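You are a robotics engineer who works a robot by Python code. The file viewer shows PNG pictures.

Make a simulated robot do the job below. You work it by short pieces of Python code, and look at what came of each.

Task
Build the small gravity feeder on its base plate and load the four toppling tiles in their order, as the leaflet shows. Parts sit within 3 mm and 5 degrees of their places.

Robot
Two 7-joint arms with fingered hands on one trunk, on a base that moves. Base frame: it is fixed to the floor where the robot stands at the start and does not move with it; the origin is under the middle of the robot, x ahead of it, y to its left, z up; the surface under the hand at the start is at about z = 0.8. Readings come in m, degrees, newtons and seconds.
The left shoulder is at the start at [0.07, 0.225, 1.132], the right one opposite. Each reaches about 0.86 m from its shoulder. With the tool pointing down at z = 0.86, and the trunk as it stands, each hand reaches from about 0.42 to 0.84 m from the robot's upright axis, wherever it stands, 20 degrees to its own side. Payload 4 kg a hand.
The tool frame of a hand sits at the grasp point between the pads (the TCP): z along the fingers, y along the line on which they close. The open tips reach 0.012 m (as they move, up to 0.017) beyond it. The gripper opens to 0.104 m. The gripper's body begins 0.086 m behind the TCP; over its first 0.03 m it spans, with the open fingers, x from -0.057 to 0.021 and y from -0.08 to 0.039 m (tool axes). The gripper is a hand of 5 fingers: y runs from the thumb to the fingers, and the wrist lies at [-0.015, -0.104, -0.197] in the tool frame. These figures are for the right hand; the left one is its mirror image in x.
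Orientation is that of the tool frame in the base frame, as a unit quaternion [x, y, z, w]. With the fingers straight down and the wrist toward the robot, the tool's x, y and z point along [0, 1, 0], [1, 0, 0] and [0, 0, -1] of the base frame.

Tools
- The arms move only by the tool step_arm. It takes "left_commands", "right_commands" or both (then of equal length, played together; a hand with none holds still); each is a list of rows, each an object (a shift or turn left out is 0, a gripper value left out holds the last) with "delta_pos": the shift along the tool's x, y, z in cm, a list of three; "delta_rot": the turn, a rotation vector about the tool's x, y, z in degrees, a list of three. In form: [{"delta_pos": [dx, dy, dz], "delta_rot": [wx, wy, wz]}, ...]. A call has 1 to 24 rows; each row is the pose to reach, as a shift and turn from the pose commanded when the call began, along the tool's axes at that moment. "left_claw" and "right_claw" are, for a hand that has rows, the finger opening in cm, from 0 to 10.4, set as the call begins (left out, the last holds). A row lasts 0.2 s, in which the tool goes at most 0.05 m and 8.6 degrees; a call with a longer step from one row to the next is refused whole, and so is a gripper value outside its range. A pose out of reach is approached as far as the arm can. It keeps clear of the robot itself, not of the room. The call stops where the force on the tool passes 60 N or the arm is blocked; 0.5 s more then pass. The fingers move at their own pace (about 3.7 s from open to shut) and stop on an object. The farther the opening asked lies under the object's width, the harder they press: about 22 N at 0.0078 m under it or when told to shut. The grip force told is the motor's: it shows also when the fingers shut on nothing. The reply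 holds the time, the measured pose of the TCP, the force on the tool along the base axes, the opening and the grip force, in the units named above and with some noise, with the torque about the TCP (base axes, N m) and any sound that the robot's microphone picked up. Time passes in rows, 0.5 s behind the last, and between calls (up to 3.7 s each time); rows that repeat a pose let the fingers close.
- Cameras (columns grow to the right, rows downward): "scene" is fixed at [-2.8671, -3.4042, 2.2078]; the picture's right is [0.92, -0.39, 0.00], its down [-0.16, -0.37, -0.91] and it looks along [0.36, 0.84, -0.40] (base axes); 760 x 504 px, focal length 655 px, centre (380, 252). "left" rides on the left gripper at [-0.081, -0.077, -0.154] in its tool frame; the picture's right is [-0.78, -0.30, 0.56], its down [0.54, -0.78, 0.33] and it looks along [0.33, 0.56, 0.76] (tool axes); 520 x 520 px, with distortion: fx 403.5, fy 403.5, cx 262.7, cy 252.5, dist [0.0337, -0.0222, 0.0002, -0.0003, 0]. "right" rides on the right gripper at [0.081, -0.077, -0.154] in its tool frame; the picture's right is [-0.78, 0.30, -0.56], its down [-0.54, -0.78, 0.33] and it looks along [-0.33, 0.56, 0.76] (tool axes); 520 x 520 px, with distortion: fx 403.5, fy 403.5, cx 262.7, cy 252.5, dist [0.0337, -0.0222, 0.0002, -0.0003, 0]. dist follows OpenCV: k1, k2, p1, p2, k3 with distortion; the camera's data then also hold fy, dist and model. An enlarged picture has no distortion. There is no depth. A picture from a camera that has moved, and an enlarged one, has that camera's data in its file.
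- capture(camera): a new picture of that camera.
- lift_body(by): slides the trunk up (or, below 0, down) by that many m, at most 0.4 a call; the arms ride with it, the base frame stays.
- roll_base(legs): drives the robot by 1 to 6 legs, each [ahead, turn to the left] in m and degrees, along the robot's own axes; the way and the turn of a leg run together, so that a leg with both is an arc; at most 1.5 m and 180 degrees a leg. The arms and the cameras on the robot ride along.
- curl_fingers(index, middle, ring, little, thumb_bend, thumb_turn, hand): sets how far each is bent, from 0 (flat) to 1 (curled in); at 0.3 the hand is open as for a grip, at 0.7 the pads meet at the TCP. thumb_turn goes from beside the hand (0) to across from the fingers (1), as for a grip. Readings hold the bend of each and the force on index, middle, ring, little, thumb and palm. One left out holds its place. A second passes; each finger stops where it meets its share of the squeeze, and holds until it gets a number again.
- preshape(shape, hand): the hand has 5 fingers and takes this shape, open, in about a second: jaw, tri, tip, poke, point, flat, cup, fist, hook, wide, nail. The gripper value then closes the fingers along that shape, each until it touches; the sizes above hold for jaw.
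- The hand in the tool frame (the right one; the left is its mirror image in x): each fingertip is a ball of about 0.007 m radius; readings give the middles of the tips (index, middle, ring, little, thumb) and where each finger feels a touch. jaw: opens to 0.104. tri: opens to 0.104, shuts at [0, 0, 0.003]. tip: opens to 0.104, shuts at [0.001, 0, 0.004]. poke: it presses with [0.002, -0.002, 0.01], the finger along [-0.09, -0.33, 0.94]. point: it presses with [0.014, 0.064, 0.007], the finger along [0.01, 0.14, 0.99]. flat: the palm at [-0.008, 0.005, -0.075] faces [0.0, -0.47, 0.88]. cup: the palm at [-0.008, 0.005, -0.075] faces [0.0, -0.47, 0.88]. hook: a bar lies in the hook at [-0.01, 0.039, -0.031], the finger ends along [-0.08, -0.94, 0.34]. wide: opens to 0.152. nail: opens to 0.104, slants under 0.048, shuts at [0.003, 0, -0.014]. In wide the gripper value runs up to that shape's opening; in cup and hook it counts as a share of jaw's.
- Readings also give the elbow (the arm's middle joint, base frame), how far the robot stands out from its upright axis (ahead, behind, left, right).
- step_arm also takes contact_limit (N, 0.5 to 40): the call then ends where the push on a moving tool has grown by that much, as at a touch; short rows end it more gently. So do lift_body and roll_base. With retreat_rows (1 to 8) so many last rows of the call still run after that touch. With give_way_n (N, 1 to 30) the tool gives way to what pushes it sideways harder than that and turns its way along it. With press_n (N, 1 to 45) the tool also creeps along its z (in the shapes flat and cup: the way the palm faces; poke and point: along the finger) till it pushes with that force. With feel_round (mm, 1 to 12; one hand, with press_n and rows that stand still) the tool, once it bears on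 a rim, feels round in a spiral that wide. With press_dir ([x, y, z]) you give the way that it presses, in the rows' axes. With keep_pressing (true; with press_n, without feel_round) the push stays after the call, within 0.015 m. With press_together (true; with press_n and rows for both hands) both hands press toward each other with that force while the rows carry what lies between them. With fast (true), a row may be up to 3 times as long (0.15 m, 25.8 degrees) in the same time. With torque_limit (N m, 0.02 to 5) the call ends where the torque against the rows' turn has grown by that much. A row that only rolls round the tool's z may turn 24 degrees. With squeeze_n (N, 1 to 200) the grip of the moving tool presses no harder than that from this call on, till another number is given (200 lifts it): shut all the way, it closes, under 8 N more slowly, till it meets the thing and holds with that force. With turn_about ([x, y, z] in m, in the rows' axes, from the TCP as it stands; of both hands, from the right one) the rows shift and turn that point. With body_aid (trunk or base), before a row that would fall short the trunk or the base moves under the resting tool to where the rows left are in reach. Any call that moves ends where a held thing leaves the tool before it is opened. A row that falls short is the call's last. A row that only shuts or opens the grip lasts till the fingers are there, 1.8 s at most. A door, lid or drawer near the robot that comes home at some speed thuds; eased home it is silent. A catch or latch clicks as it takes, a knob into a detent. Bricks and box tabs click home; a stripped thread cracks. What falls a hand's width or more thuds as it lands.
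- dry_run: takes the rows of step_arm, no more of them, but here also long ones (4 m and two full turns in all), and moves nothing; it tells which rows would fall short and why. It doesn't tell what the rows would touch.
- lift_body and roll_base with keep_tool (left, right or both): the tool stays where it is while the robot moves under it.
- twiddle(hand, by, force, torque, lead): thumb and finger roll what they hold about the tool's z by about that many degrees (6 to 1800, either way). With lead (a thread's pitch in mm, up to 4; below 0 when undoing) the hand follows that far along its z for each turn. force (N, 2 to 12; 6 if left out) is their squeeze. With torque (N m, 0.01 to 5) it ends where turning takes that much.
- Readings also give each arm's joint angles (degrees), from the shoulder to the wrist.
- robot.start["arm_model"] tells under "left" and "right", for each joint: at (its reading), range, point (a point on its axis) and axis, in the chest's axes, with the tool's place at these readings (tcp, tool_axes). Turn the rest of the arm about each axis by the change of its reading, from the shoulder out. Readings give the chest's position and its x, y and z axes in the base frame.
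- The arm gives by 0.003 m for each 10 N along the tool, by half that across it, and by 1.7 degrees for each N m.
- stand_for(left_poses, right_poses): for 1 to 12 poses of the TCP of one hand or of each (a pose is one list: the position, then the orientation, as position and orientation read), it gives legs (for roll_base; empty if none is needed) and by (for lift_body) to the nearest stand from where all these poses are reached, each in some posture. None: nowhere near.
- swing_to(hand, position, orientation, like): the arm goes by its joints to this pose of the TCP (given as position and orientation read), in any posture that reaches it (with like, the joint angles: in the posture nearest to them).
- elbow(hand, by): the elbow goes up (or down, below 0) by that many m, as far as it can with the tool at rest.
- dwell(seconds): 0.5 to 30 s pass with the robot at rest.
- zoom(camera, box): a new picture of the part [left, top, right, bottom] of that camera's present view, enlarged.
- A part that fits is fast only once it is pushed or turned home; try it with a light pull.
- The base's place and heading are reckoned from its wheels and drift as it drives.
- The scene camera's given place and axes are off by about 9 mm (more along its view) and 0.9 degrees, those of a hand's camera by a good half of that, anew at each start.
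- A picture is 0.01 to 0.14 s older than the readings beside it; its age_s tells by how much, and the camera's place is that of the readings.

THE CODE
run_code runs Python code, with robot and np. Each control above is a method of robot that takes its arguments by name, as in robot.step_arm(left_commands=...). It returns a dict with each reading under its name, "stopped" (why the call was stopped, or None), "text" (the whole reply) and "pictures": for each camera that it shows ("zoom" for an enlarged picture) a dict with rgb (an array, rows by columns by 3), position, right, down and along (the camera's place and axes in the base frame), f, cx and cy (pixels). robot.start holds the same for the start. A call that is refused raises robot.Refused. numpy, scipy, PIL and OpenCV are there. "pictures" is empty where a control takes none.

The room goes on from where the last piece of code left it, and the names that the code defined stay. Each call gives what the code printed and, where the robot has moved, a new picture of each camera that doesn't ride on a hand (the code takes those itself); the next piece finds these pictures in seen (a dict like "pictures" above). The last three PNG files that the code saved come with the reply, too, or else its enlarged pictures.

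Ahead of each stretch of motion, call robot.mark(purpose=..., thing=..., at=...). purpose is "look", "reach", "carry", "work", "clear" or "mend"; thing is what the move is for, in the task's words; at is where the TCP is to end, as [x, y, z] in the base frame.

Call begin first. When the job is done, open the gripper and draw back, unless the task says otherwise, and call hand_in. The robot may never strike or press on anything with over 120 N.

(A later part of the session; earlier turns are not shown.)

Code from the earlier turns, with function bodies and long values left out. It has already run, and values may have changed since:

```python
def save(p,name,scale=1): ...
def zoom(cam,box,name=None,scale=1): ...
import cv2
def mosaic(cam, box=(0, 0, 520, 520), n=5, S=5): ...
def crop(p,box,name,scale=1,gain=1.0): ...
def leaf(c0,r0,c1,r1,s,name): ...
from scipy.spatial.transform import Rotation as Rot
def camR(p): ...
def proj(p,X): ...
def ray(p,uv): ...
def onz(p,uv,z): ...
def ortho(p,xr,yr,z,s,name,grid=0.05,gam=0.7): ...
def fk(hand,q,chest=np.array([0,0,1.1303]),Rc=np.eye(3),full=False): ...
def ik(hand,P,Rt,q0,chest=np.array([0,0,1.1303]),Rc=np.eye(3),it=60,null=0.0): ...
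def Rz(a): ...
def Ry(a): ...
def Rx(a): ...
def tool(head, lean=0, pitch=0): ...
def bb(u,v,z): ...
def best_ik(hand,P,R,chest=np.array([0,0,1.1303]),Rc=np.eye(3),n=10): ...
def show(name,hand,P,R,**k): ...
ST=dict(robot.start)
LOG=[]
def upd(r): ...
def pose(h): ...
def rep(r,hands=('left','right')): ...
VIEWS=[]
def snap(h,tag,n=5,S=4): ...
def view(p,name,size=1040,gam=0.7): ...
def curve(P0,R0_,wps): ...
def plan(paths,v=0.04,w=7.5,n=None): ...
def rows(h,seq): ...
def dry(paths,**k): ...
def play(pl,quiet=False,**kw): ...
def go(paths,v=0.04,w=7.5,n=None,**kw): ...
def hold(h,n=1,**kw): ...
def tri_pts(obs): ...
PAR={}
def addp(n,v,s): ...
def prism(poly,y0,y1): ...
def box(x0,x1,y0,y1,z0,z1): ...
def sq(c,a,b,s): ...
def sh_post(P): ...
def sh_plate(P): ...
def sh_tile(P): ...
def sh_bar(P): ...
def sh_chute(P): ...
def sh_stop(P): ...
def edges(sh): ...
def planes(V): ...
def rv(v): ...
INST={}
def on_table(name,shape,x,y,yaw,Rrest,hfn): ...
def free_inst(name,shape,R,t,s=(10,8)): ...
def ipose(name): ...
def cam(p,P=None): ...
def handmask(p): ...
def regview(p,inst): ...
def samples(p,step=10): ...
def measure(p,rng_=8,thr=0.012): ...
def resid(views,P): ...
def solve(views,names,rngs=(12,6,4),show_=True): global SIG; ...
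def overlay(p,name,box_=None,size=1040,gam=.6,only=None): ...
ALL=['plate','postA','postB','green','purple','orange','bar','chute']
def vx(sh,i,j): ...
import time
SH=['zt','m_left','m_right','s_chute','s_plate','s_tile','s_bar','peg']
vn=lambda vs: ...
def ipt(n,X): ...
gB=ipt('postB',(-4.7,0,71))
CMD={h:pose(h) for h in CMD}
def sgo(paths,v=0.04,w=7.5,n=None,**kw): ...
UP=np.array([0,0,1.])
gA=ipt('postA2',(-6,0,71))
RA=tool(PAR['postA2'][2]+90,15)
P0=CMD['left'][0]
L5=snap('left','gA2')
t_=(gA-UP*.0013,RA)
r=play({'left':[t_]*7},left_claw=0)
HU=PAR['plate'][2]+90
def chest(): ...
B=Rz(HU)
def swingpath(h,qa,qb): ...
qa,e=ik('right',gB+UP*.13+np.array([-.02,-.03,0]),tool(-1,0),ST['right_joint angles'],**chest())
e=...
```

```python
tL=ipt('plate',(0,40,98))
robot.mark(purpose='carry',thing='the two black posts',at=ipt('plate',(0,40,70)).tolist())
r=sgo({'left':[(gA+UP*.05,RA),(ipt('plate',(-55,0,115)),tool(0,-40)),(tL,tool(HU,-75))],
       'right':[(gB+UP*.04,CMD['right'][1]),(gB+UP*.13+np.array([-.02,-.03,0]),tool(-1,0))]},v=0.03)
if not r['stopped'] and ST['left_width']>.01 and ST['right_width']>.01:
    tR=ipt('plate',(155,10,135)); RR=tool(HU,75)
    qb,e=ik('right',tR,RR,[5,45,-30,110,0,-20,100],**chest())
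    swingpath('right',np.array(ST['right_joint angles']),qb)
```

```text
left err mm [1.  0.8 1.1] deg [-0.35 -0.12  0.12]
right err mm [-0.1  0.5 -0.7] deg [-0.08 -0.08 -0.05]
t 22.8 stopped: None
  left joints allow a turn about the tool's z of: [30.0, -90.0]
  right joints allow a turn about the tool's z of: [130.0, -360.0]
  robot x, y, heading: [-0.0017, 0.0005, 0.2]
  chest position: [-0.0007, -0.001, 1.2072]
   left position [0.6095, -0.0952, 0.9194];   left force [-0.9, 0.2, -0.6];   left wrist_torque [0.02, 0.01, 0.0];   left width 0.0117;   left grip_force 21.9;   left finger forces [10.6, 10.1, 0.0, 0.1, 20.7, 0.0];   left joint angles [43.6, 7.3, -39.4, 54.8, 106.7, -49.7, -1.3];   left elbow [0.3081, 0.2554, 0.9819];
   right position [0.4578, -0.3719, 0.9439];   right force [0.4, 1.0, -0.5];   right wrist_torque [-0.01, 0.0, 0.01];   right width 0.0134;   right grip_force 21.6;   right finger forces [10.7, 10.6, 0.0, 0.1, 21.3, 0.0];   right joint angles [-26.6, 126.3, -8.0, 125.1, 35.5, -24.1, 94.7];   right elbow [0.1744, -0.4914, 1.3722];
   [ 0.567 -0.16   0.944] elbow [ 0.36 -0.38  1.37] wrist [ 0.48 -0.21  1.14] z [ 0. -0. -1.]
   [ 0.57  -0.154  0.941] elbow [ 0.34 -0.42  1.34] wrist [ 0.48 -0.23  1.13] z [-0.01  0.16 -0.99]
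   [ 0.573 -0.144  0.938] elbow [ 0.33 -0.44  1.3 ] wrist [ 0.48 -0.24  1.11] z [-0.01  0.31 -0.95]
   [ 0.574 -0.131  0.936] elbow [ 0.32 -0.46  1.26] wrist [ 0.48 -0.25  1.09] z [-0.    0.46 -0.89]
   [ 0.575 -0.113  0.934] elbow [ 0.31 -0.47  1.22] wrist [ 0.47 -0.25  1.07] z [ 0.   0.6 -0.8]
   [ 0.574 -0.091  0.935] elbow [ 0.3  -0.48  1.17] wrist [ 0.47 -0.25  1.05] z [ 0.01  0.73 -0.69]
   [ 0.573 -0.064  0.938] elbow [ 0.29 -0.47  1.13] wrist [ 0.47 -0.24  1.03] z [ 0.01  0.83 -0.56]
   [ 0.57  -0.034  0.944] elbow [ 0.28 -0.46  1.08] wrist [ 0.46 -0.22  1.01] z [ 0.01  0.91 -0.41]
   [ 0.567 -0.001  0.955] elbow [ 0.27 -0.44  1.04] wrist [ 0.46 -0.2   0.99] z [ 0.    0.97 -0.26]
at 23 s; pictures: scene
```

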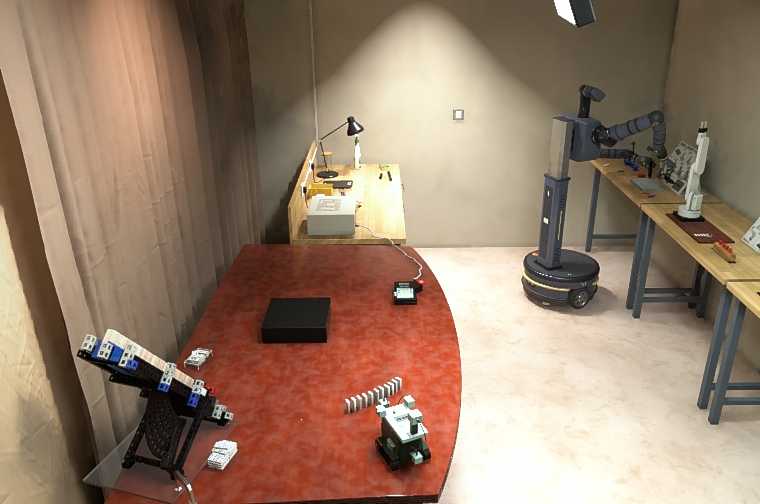

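```python
R4=snap('right','liftB'); regview(R4,['plate','orange','purple'])
robot.mark(purpose='carry',thing='the right black post',at=ipt('plate',(0,-40,70)).tolist())
def swing(h,P,R,like=None):
    kw={'like':[float(x) for x in like]} if like is not None else {}
    r=upd(robot.swing_to(hand=h,position=P.tolist(),orientation=Rot.from_matrix(R).as_quat().tolist(),**kw)); rep(r,[h])
    CMD[h]=(P,R) if not r['stopped'] else pose(h); print('err',(pose(h)[0]-P)*1e3); return r
swing('right',tR,RR,qb)
L6=snap('left','hovA'); R5=snap('right','hovB')
Rp,tp=ipose('plate')
free_inst('pA1',sh_post,Rp,pose('left')[0]+Rp@np.array([.005,0,-.07]))
free_inst('pB1',sh_post,Rp,pose('right')[0]+Rp@np.array([-.005,0,-.07]))
for p in (L6,R5): regview(p,['plate','pA1','pB1','stop'])
overlay(L6,'l.png'); overlay(R5,'r.png'); zoom('scene',[600,135,700,200],'z.png',2)
```

```text
t 26.2 stopped: None
  robot x, y, heading: [-0.0017, 0.0005, 0.2]
  chest position: [0.0003, 0.0005, 1.2092]
   right position [0.5192, -0.2258, 0.9565];   right force [-0.6, -0.7, 0.1];   right wrist_torque [-0.01, 0.01, -0.02];   right width 0.013;   right grip_force 21.8;   right finger forces [10.4, 9.9, 0.0, 0.0, 20.3, 0.1];   right joint angles [-4.2, 60.6, -19.6, 115.1, 23.4, -5.6, 110.9];   right elbow [0.0773, -0.5103, 1.0396];
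err [-0.1891  0.5044  1.1891]
at 26 s; pictures: scene, l.png, r.png, z.png
```

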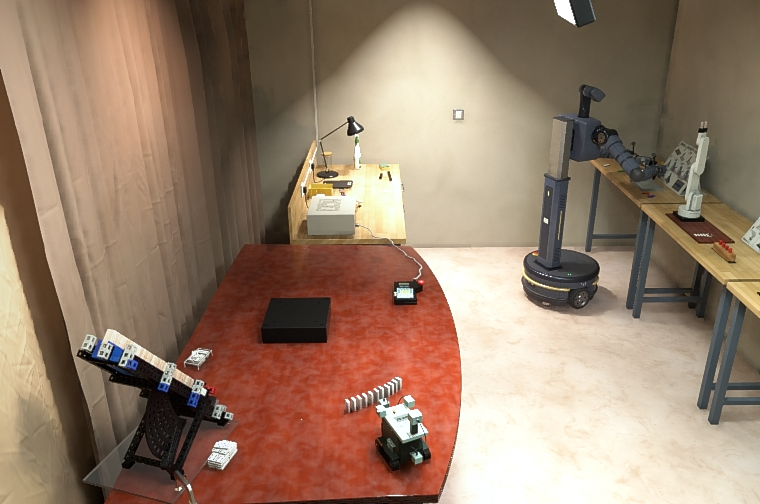

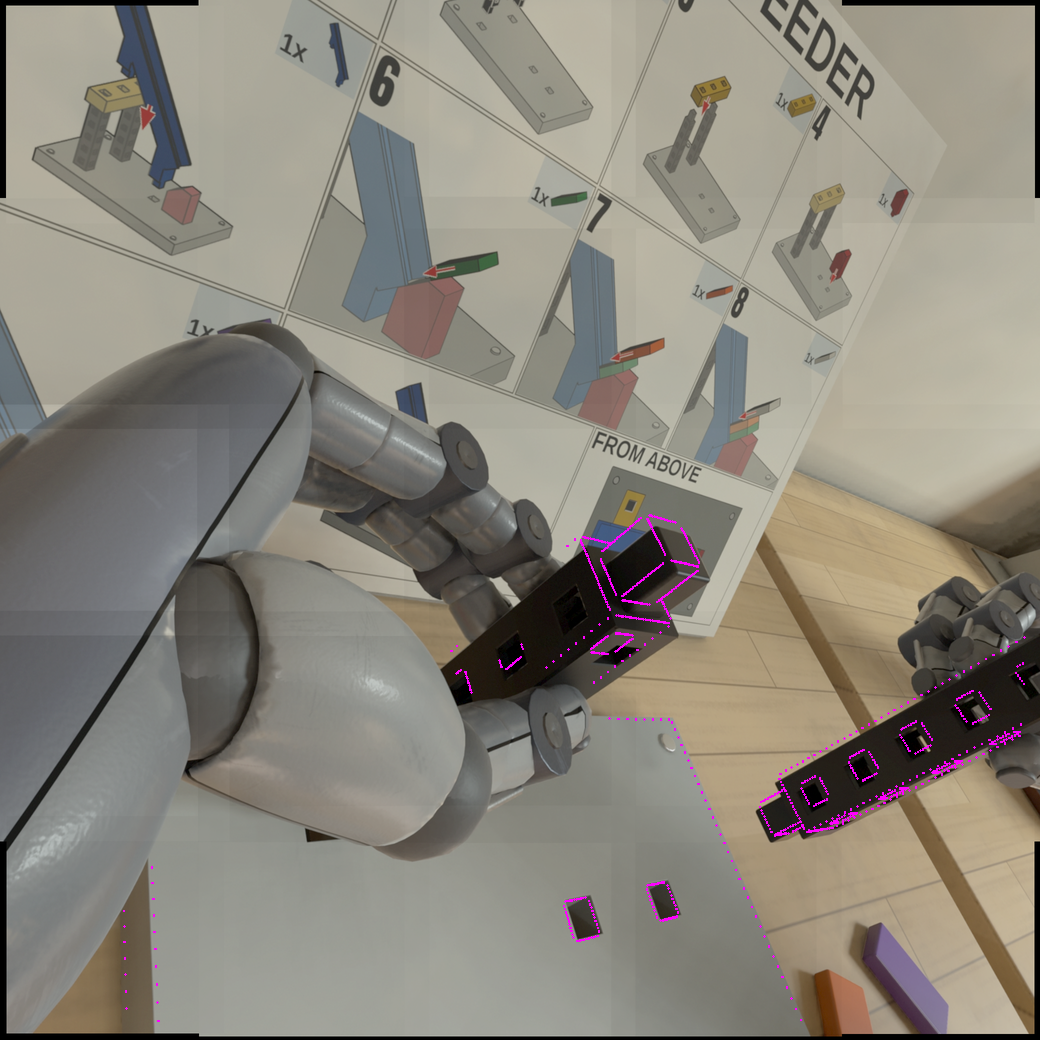

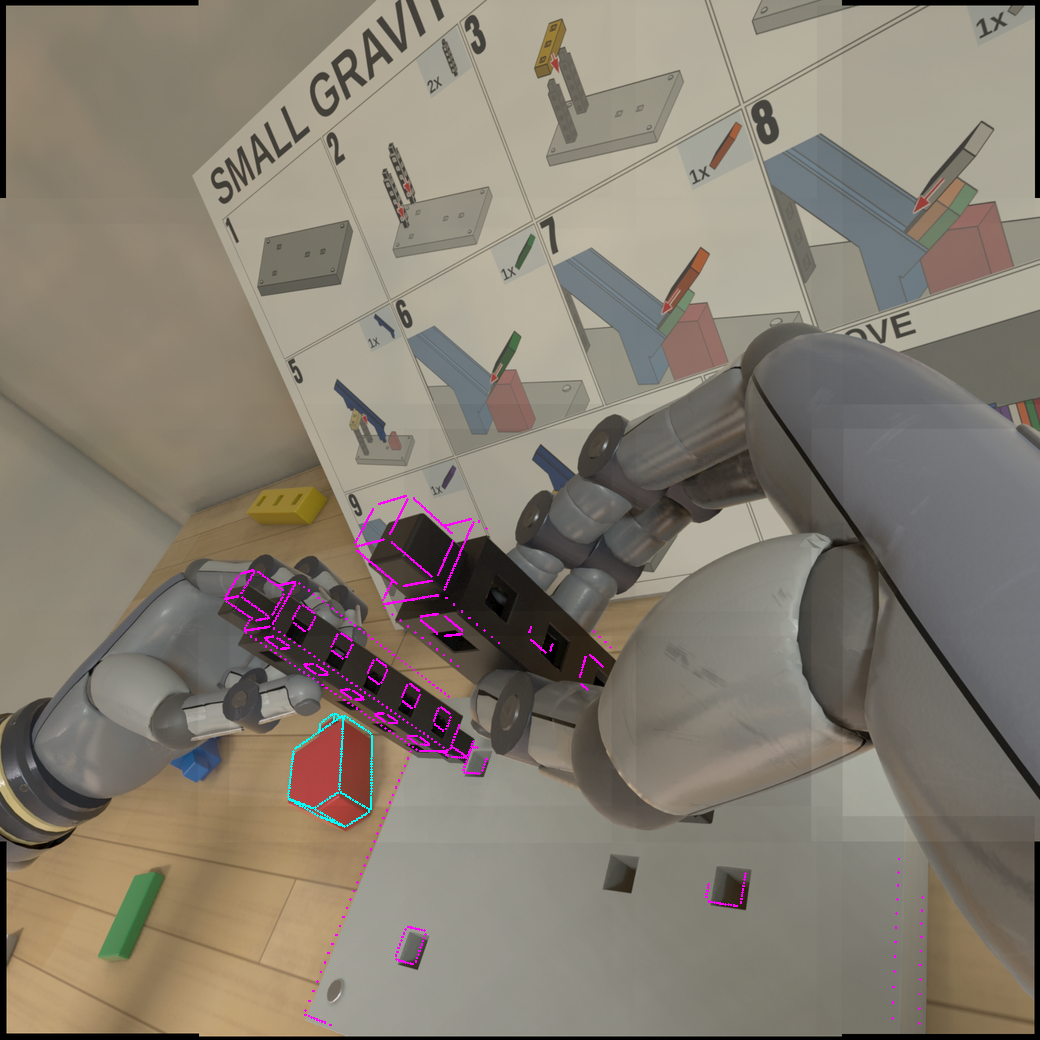

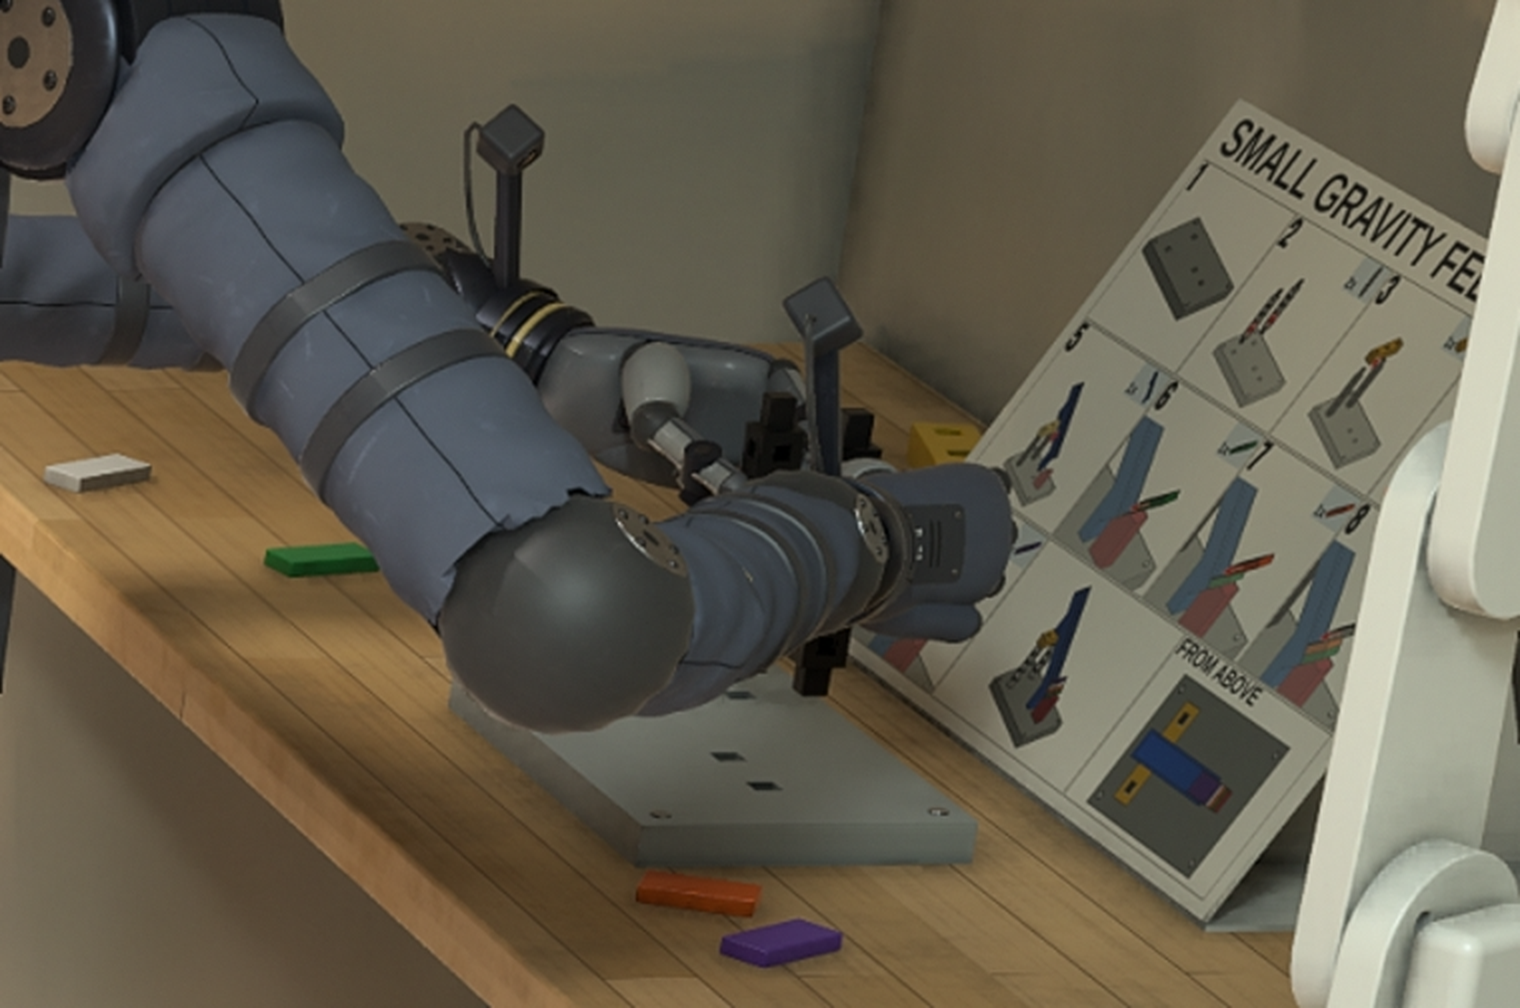

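```python
def handmask(p):
    k=p['rgb'].shape[0]/1040; m=np.zeros(p['rgb'].shape[:2],np.uint8)
    fl=(lambda a:np.array(a,float)) if p['hand']=='left' else (lambda a:np.array(a,float)*[-1,1]+[1058,0])
    T=proj(cam(p),p['P']+p['tips']@p['R'].T) if p['stand']==0 else proj(cam(dict(p,stand=0)),p['P']+p['tips']@p['R'].T)
    dy=np.interp(-p['tips'][4][1],[.007,.016,.031,.06],[-85,-55,0,0])
    cv2.fillPoly(m,[(fl([(-20,420),(220,310),(290,315),(330,370),(320,490),(365,560),(430,610),(480,690),(505,790+dy),(480,880+dy),(420,912+dy),(300,875+dy*.7),(185,810),(40,1040),(-20,1040)])*k).astype(np.int32)],1)
    for i,root,w in ((0,[(300,390),(430,410)],70),(1,[(300,440)],62),(4,[(450,810+dy)],84)):
        if p.get('held') and i<2: continue
        pts=np.r_[fl(root)*k,T[i:i+1]].astype(np.int32); cv2.polylines(m,[pts],False,1,int(w*k))
    for poly in p.get('masks',[]): cv2.fillPoly(m,[(np.array(poly)*k).astype(np.int32)],1)
    b=int(14*k); m[:b]=1;m[-b:]=1;m[:,:b]=1;m[:,-b:]=1
    return m
L6['held']=R5['held']=True
L6['pts']=[('pA1',(-10,0,90),(570,608)),('pA1',(-10,0,70),(511,653)),('pA1',(10,-10,100),(678,633)),('pA1',(6,-6,115),(710,580)),('pB1',(-10,0,10),(814,794)),('pB1',(-10,0,70),(974,712))]
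R5['pts']=[('pB1',(10,0,90),(501,598)),('pB1',(10,0,70),(555,646)),('pB1',(-10,-10,100),(396,617)),('pB1',(-6,-6,115),(369,561)),('pA1',(10,0,90),(299,628)),('pA1',(10,0,10),(441,722)),('plate',(0,-40,0),(412,950))]
L6['masks']=[[(480,690),(610,690),(610,780),(480,780)]]
solve([L6,R5],vn([L6,R5])+['pA1','pB1'],rngs=(0,14,8),show_=False)
L6['pts']=[];R5['pts']=[]; R5['inst'].append('green'); L6['inst']+=['orange','purple']
solve([R4],vn([R4]),rngs=(14,8),show_=False)
t0=time.time()
solve(VIEWS,SH+ALL+['postA2','stop','s_stop','pA1','pB1']+vn(VIEWS),rngs=(10,6,4)); print(time.time()-t0)
def inplate(n,pts=((0,0,0),)):
    Rp,tp=ipose('plate'); R,t=ipose(n)
    print(n,'rot',Rot.from_matrix(Rp.T@R).as_rotvec(degrees=True).round(2),[((Rp.T@(ipt(n,X)-tp))*1e3).round(2) for X in pts])
inplate('pA1',[(0,0,-15),(0,0,115)]); inplate('pB1',[(0,0,-15)])
overlay(L6,'l.png',(400,450,1040,1000)); overlay(R5,'r.png',(200,480,680,1000))
```

```text
zt [800.05] +- [0.31]
m_left [-0.55  1.4   3.33 -0.23  0.35 -0.09] +- [0.32 0.44 0.28 0.06 0.04 0.05]
m_right [-2.63  6.16 -2.48  0.51  0.24 -0.14] +- [0.4  0.45 0.42 0.05 0.06 0.06]
s_chute [ 50.21 219.89 109.87  29.91   8.39  17.59  31.5    2.47  19.28 120.51] +- [0.09 0.39 0.17 0.09 0.05 0.07 0.06 0.09 0.07 0.24]
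s_plate [-50.55 190.36  75.16  19.4   91.85 136.18  12.6 ] +- [0.22 0.23 0.12 0.15 0.18 0.22 0.08]
s_tile [48.1  23.87  7.72] +- [0.1  0.05 0.09]
s_bar [ 29.91 111.79  18.46] +- [0.21 0.34 0.28]
peg [11.53 14.63] +- [0.03 0.04]
plate [ 571.96  -80.4  -113.43] +- [0.42 0.3  0.06]
postA [559.94 162.09 -38.18] +- [0.42 0.28 0.08]
postB [ 476.28 -413.53   89.12] +- [0.54 0.29 0.07]
green [628.56 196.15 168.4 ] +- [0.44 0.31 0.25]
purple [ 398.23 -341.65 -174.55] +- [0.51 0.33 0.16]
orange [ 416.35 -274.46  127.18] +- [0.48 0.3  0.14]
bar [1005.72  165.66  -36.11] +- [0.69 0.6  0.17]
chute [670.67 241.39 -57.7 ] +- [0.46 0.39 0.11]
postA2 [520.51 116.09 -53.28] +- [0.42 0.27 0.07]
stop [672.92  22.32 -80.76] +- [0.42 0.28 0.12]
s_stop [-19.81  19.9   33.64  52.06   1.54  23.38] +- [0.07 0.09 0.1  0.1  0.14 0.1 ]
pA1 [-1.09  1.25 -0.04 -0.9  -1.27 -1.52] +- [0.42 0.31 0.27 0.13 0.11 0.27]
pB1 [-1.08  1.42 -3.79  0.58  0.23  0.89] +- [0.45 0.35 0.27 0.17 0.11 0.24]
v0 [ 0.25 -0.14  0.12 -0.06 -0.03  0.02] +- [0.29 0.33 0.28 0.05 0.04 0.04]
v1 [-0.07 -0.01  0.32 -0.01  0.01  0.03] +- [0.35 0.35 0.31 0.05 0.05 0.04]
v2 [-0.21  0.04  0.34  0.05 -0.01  0.02] +- [0.33 0.35 0.32 0.05 0.04 0.04]
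v3 [-0.29 -0.07  0.11 -0.02  0.11 -0.03] +- [0.37 0.36 0.35 0.05 0.05 0.05]
v4 [ 0.4   0.36  0.49  0.02 -0.02 -0.  ] +- [0.24 0.22 0.24 0.05 0.05 0.04]
v5 [ 0.25 -0.41 -0.12 -0.01 -0.02 -0.02] +- [0.26 0.27 0.25 0.06 0.06 0.04]
v6 [ 1.08 -0.34  0.07 -0.01  0.03 -0.04] +- [0.21 0.21 0.21 0.04 0.04 0.04]
v7 [-0.35 -0.15 -0.44 -0.    0.07  0.04] +- [0.25 0.27 0.25 0.06 0.06 0.04]
v8 [-0.39  0.35 -0.53 -0.06  0.01 -0.06] +- [0.21 0.21 0.21 0.04 0.04 0.04]
v9 [-0.42  0.   -0.48 -0.08  0.03  0.02] +- [0.22 0.22 0.23 0.04 0.05 0.04]
v10 [-0.11 -0.07  0.3  -0.01 -0.03 -0.01] +- [0.3  0.31 0.28 0.06 0.06 0.05]
v11 [-0.61  0.25 -0.64  0.08  0.02  0.06] +- [0.29 0.35 0.33 0.06 0.06 0.06]
v12 [ 0.49  0.03  0.5   0.04 -0.05 -0.14] +- [0.3  0.35 0.34 0.05 0.06 0.06]
14.629973649978638
pA1 rot [ 1.52 -0.32 -1.52] [array([ 3.07, 39.14, 14.61]), array([  2.3 ,  35.69, 144.56])]
pB1 rot [-0.44  0.44  0.9 ] [array([148.41,   7.72,  48.26])]
at 26 s; pictures: l.png, r.png
```

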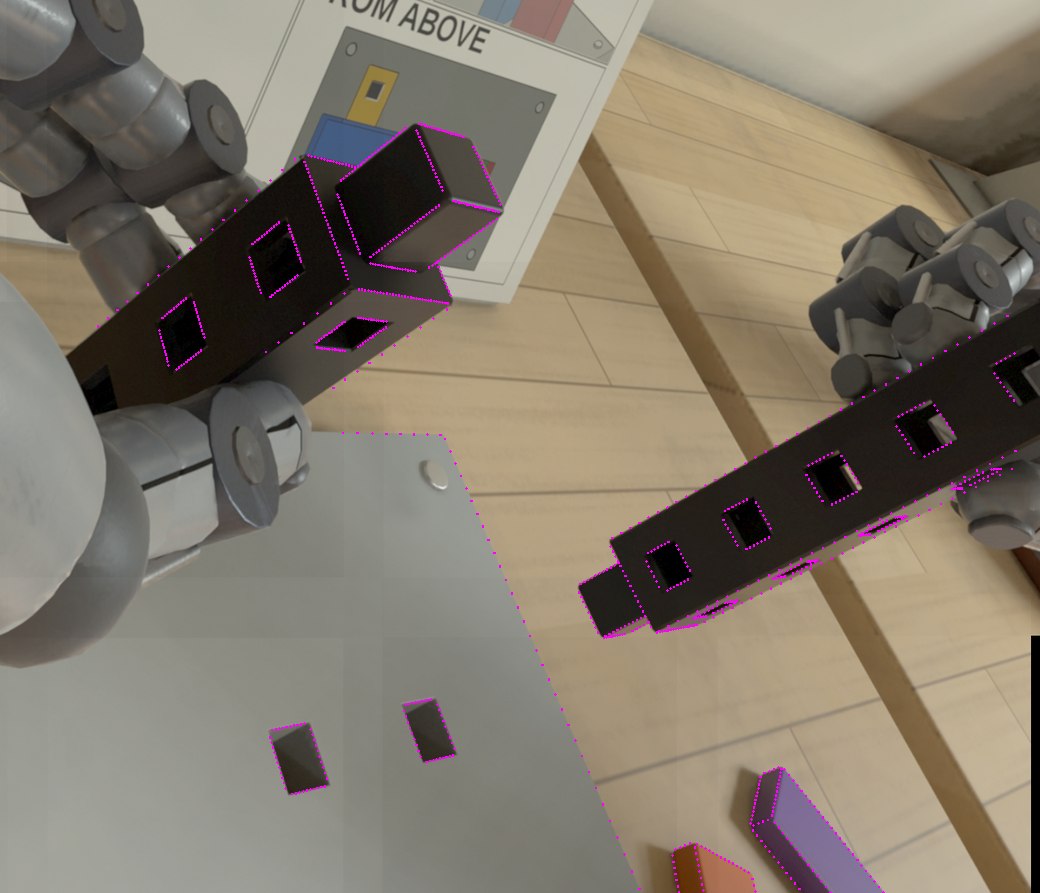

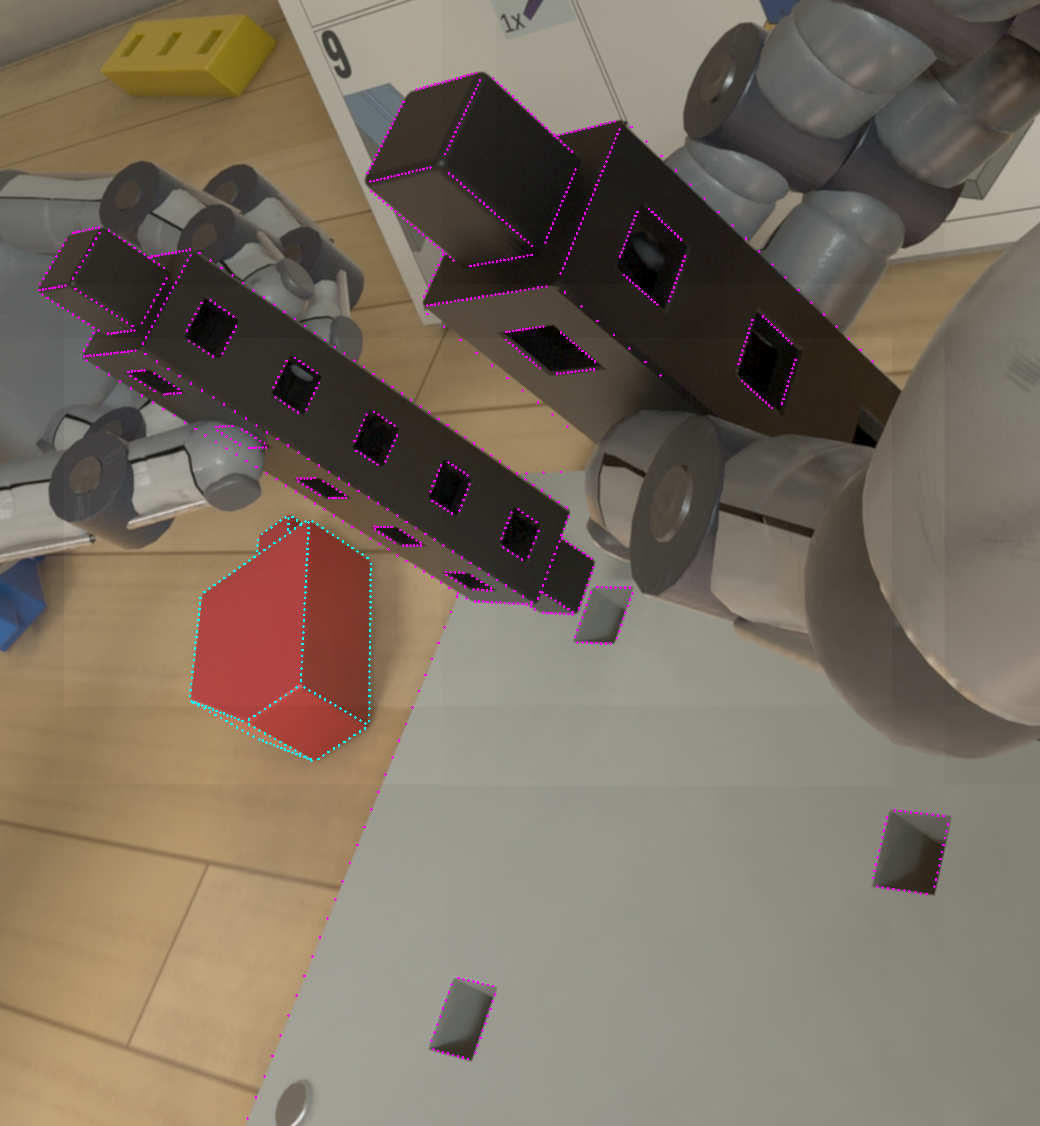

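```python
HELD={}   # hand -> (shape, R_rel, t_rel) relative to commanded pose
def sethold(h,n):
    P,R=CMD[h]; Ro,to=ipose(n); HELD[h]=(INST[n][0],R.T@Ro,R.T@(to-P))
def toolfor(h,X,Rl=np.eye(3)):
    Rp,tp=ipose('plate'); Ro=Rp@Rl; to=ipt('plate',X); _,Rr,tr=HELD[h]
    R=Ro@Rr.T; return to-R@tr,R
CNT=[0]; CUR={}
def look(static,hands=('left','right'),free=(),rngs=(14,8,5,4),fit=True):
    CNT[0]+=1; names=[]
    for h,(sh,Rr,tr) in HELD.items():
        P,R=CMD[h]; n='%s_%d'%(h[0],CNT[0]); free_inst(n,sh,R@Rr,P+R@tr); CUR[h]=n; names.append(n)
    vs=[]
    for h in hands:
        p=snap(h,'k%d'%CNT[0]); p['held']=h in HELD; regview(p,list(static)+list(free)+names); vs.append(p)
    if fit:
        solve(vs,vn(vs)+names+list(free),rngs=rngs,show_=False)
        for h in HELD: sethold(h,CUR[h])
        print('view corr',[PAR[n].round(2) for n in vn(vs)])
    return vs
sethold('left','pA1'); sethold('right','pB1')
robot.mark(purpose='carry',thing='the left black post',at=toolfor('left',(0,40,0))[0].tolist())
r=sgo({'left':[toolfor('left',(0,40,17.5))]},v=0.008)
vs=look(['plate','stop','green','orange','purple'])
inplate(CUR['left'],[(0,0,-15),(0,0,115)]); inplate(CUR['right'],[(0,0,-15)])
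overlay(vs[1],'r.png',(380,680,540,840))
```

```text
left err mm [0.  1.7 1.6] deg [-0.17  0.07  0.12]
t 27.5 stopped: None
  left joints allow a turn about the tool's z of: [30.0, -90.0]
  robot x, y, heading: [-0.0017, 0.0005, 0.2]
  chest position: [0.0002, 0.0005, 1.2092]
   left position [0.6124, -0.0931, 0.9078];   left force [0.1, -0.1, -0.2];   left wrist_torque [0.02, 0.05, 0.0];   left width 0.0117;   left grip_force 22.4;   left finger forces [11.1, 9.1, 0.1, 0.1, 20.3, 0.0];   left joint angles [43.4, 7.1, -40.1, 53.7, 106.0, -48.4, -0.2];   left elbow [0.3077, 0.2549, 0.9823];
view corr [array([ 0.86,  0.45,  0.59, -0.06, -0.05,  0.1 ]), array([ 0.2 , -0.01,  0.14,  0.03, -0.08, -0.13])]
l_1 rot [-0.13  0.   -0.26] [array([ 0.33, 39.64,  2.7 ]), array([  0.33,  39.93, 132.7 ])]
r_1 rot [-0.46  0.35  1.14] [array([148.87,   7.72,  47.71])]
at 27 s; pictures: scene, r.png
```

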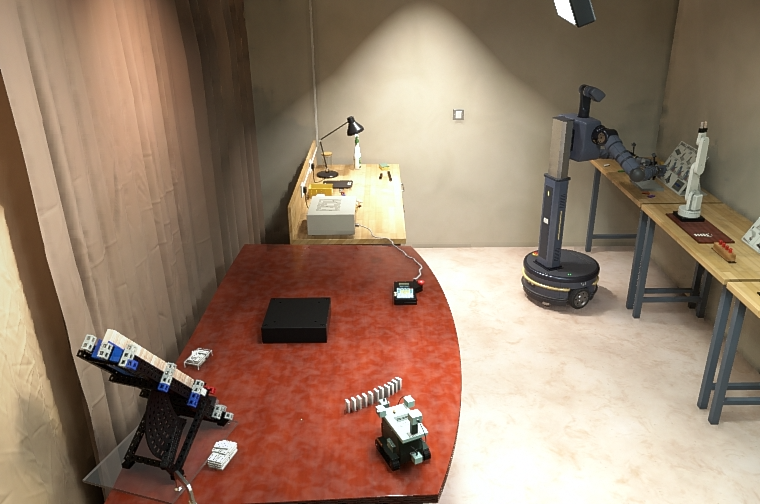

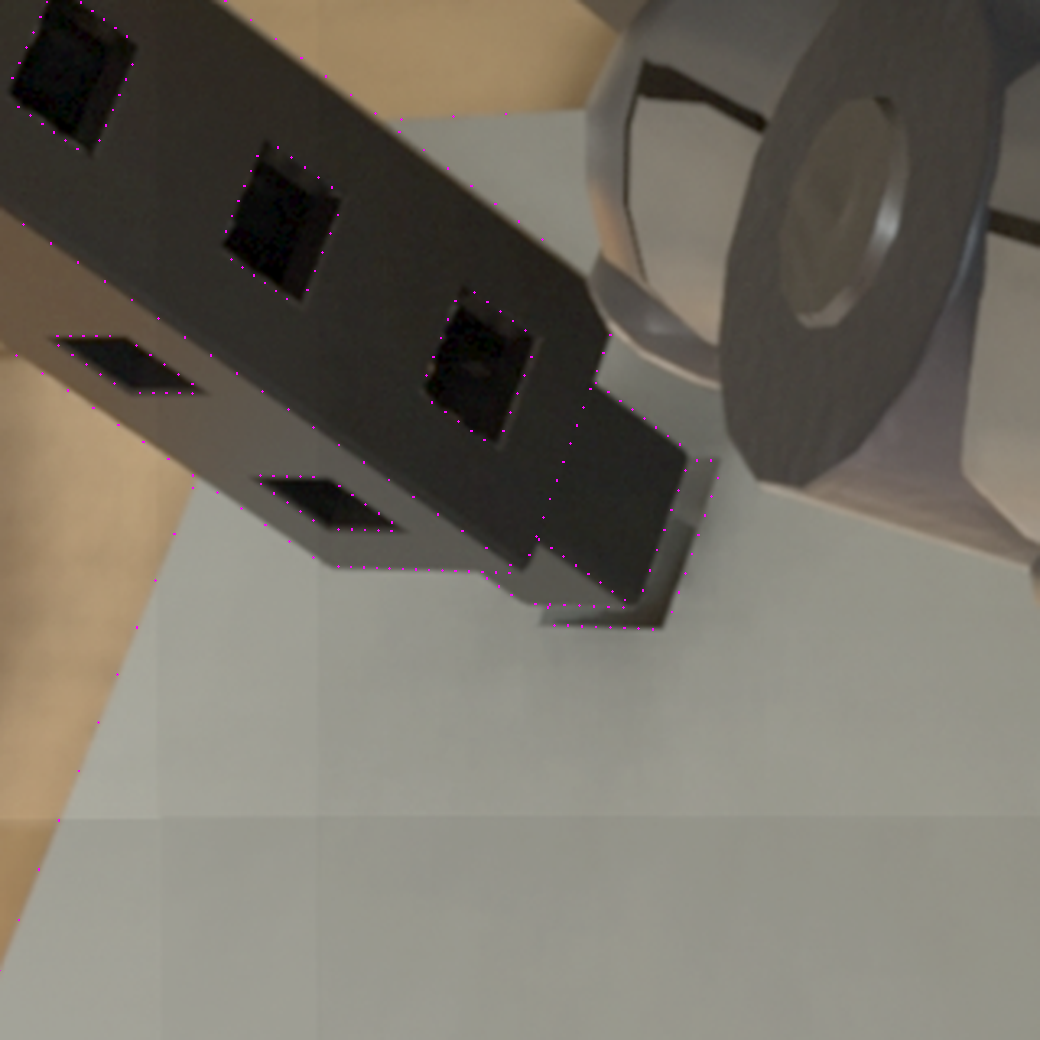

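```python
def line(h,Xs,Rl=np.eye(3)): return {h:[toolfor(h,X,Rl) for X in Xs]}
z0=pose('left')[0][2]
r=play(line('left',[(0,40,z) for z in [17,16,15,14,12.5,10.5,8,5.5,3.5,2,1,0,-1,-2]]),contact_limit=5)
print('sunk',(z0-pose('left')[0][2])*1e3)
zoom('right',[190,340,270,420],'r.png',2)
```

```text
left err mm [1.2 0.9 3.8] deg [-0.34  0.23 -0.14]
t 30.6 stopped: None
  left joints allow a turn about the tool's z of: [20.0, -90.0]
  robot x, y, heading: [-0.0017, 0.0005, 0.2]
  chest position: [-0.0014, -0.0005, 1.2083]
   left position [0.6138, -0.0936, 0.8903];   left force [-0.2, 1.3, 3.7];   left wrist_torque [0.01, 0.02, -0.02];   left width 0.0117;   left grip_force 22.8;   left finger forces [11.1, 9.0, 0.0, 0.0, 20.6, 0.0];   left joint angles [43.2, 5.3, -38.6, 49.0, 107.1, -49.6, -4.9];   left elbow [0.3077, 0.2436, 0.9799];
sunk 17.50000000000007
at 31 s; pictures: scene, r.png
```

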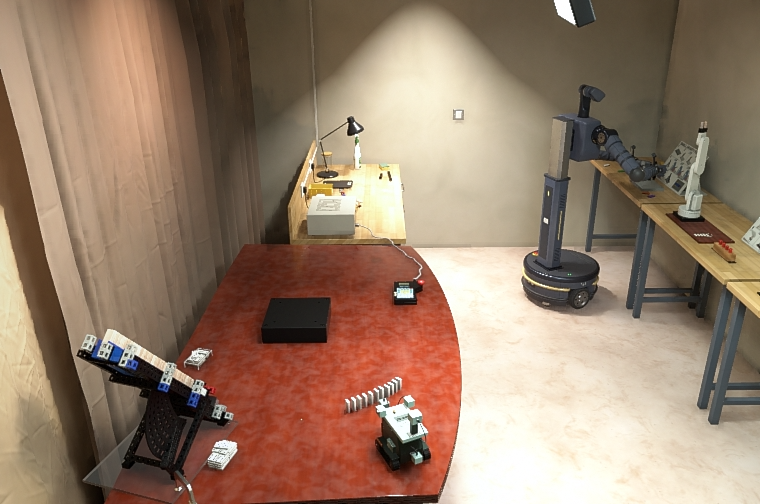

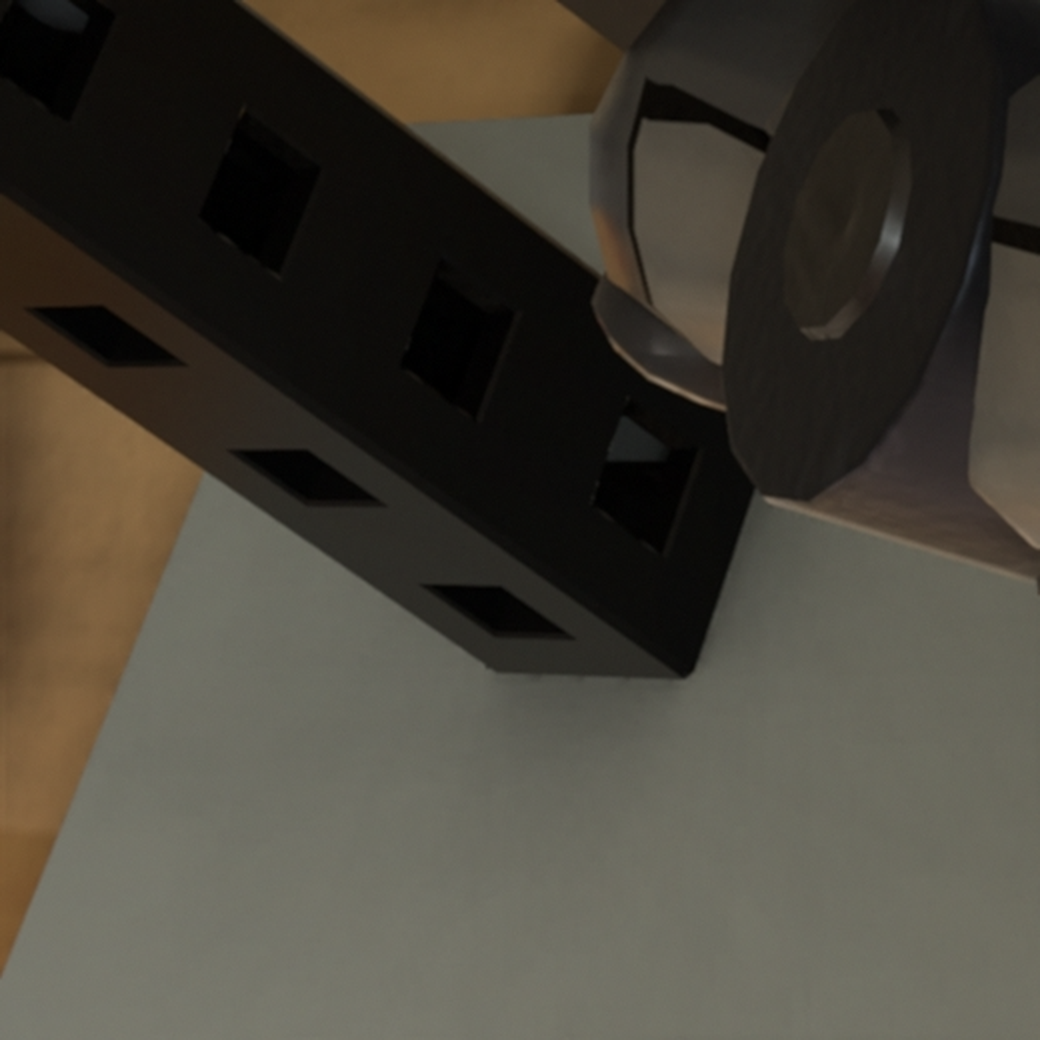

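```python
robot.mark(purpose='work',thing='press the left post home and check it',at=toolfor('left',(0,40,0))[0].tolist())
r=play(line('left',[(0,40,z) for z in [-3.5,-5,-6.5,-7,-7,-7]]))
print(r.get('left_mean force'),'sunk',(z0-pose('left')[0][2])*1e3); zoom('right',[190,340,270,420],'a.png',1.5)
if not r['stopped']:
    r=play(line('left',[(0,40,z) for z in [-3,0,2,2.5,2.5,2.5]]))
    print(r.get('left_mean force'),'sunk',(z0-pose('left')[0][2])*1e3); zoom('right',[190,340,270,420],'b.png',1.5)
```

```text
left err mm [0.6 0.8 7.6] deg [-0.59 -0.13 -0.13]
t 31.9 stopped: None
  left joints allow a turn about the tool's z of: [20.0, -90.0]
  robot x, y, heading: [-0.0017, 0.0005, 0.2]
  chest position: [-0.0011, -0.0008, 1.2086]
   left position [0.6132, -0.0937, 0.8891];   left force [0.6, 1.0, 9.3];   left wrist_torque [-0.01, 0.03, -0.03];   left width 0.0117;   left grip_force 21.7;   left finger forces [11.1, 9.3, 0.1, 0.1, 20.4, 0.0];   left joint angles [43.1, 5.0, -38.2, 48.5, 107.4, -49.9, -5.9];   left elbow [0.3064, 0.2408, 0.9796];
[0.4, 0.81, 8.98] sunk 18.70000000000005
left err mm [ 0.1  0.7 -1.5] deg [-0.    0.12  0.2 ]
t 33.5 stopped: None
  left joints allow a turn about the tool's z of: [30.0, -90.0]
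  robot x, y, heading: [-0.0017, 0.0005, 0.2]
  chest position: [-0.0007, -0.0009, 1.2085]
   left position [0.6127, -0.0938, 0.8895];   left force [0.6, 1.9, 6.6];   left wrist_torque [-0.01, 0.0, -0.04];   left width 0.0117;   left grip_force 21.6;   left finger forces [11.2, 10.2, 0.0, 0.1, 20.5, 0.1];   left joint angles [42.8, 5.7, -38.9, 50.2, 106.3, -48.8, -3.9];   left elbow [0.3041, 0.2476, 0.9784];
[0.78, 0.58, 7.06] sunk 18.300000000000093
at 33 s; pictures: scene, a.png, b.png
```

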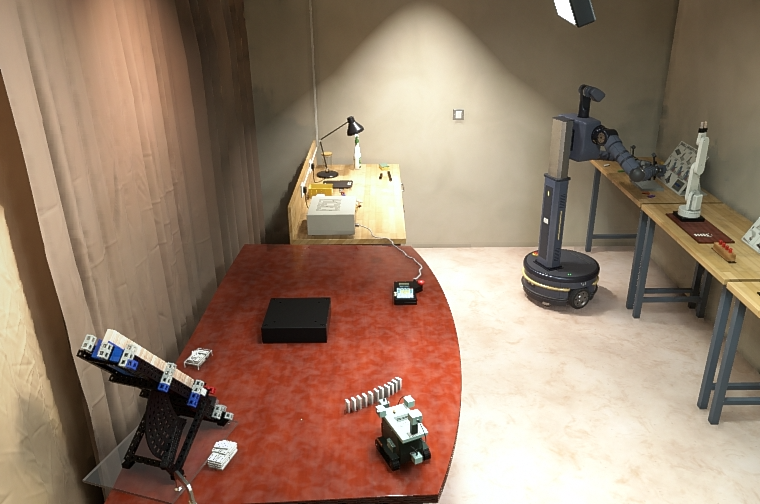

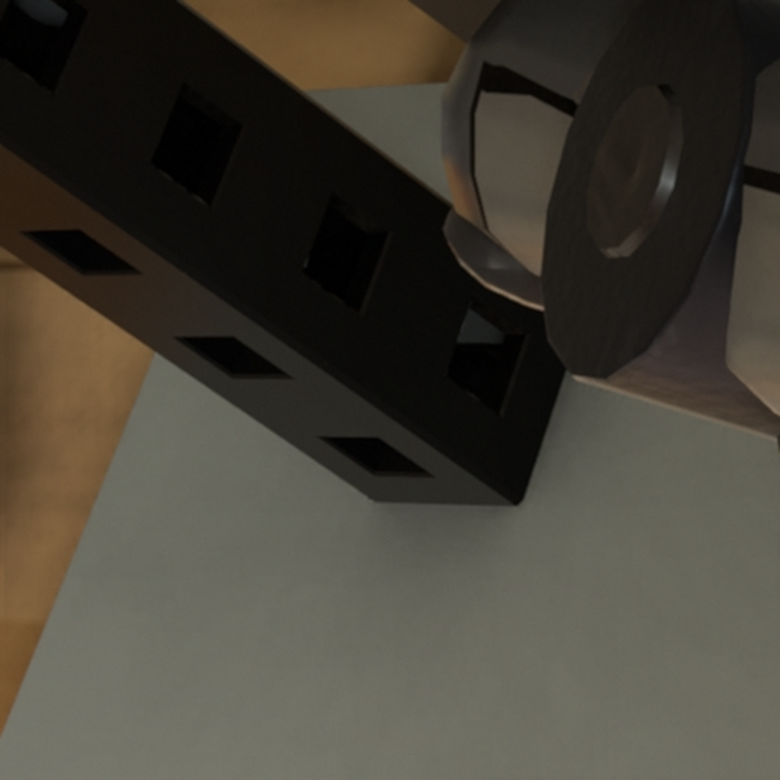

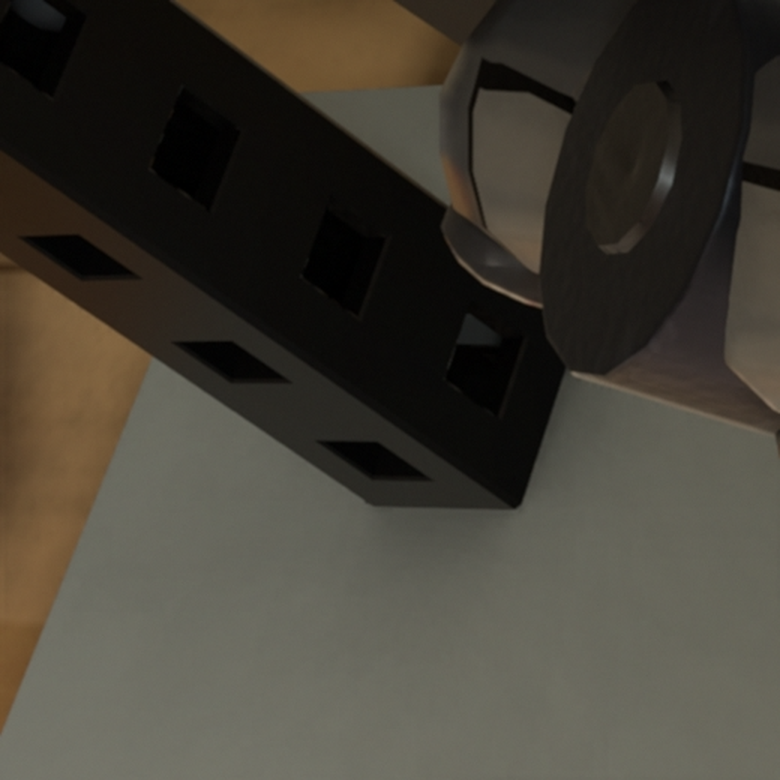

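```python
Pt,Rt=toolfor('left',(0,40,-7)); Pm=np.array(LOG[-2]['left_position']); Rm=Rot.from_quat(LOG[-2]['left_orientation']).as_matrix(); Pn,Rn=CMD['left']
CMD['left']=(Pt+Rt@Rm.T@(Pn-Pm),Rt@Rm.T@Rn)
def play(pl,quiet=False,**kw):
    N=len(next(iter(pl.values()))); nc=int(np.ceil(N/24)); cuts=np.linspace(0,N,nc+1).round().astype(int)
    for a,b in zip(cuts[:-1],cuts[1:]):
        r=upd(robot.step_arm(**{h+'_commands':rows(h,s[a:b]) for h,s in pl.items()},**kw))
        bad=bool(r['stopped']) or 'out of reach' in r['text'] or 'press_n' in kw or 'give_way_n' in kw
        for h,s in pl.items():
            P,R=pose(h); e=P-s[b-1][0]; er=Rot.from_matrix(R@s[b-1][1].T).as_rotvec(degrees=True)
            if not quiet: print(h,'err mm',(e*1000).round(1),'deg',er.round(2),'mean F',r.get(h+'_mean force'),'CMD RESET' if bad else '')
            CMD[h]=(P,R) if bad else s[b-1]
        if bad: break
    if not quiet: rep(r,pl.keys())
    r['bad']=bad
    return r
r=play(line('left',[(0,40,z) for z in [-2,1,2.5,3,3,3]]))
print('sunk',(z0-pose('left')[0][2])*1e3); zoom('right',[190,340,270,420],'b.png',1.5)
```

```text
left err mm [0.7 0.5 0.8] deg [0.02 0.25 0.1 ] mean F [-0.64, 0.65, -0.71] 
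t 34.7 stopped: None
  left joints allow a turn about the tool's z of: [30.0, -90.0]
  robot x, y, heading: [-0.0017, 0.0005, 0.2]
  chest position: [-0.0001, 0.0001, 1.2088]
   left position [0.6133, -0.094, 0.8923];   left force [-0.8, 0.5, 0.0];   left wrist_torque [0.03, 0.03, 0.01];   left width 0.0117;   left grip_force 22.5;   left finger forces [11.0, 9.4, 0.1, 0.0, 21.1, 0.0];   left joint angles [42.9, 5.8, -38.9, 50.8, 106.1, -48.8, -3.2];   left elbow [0.3056, 0.2471, 0.9764];
sunk 15.50000000000007
at 35 s; pictures: scene, b.png
```

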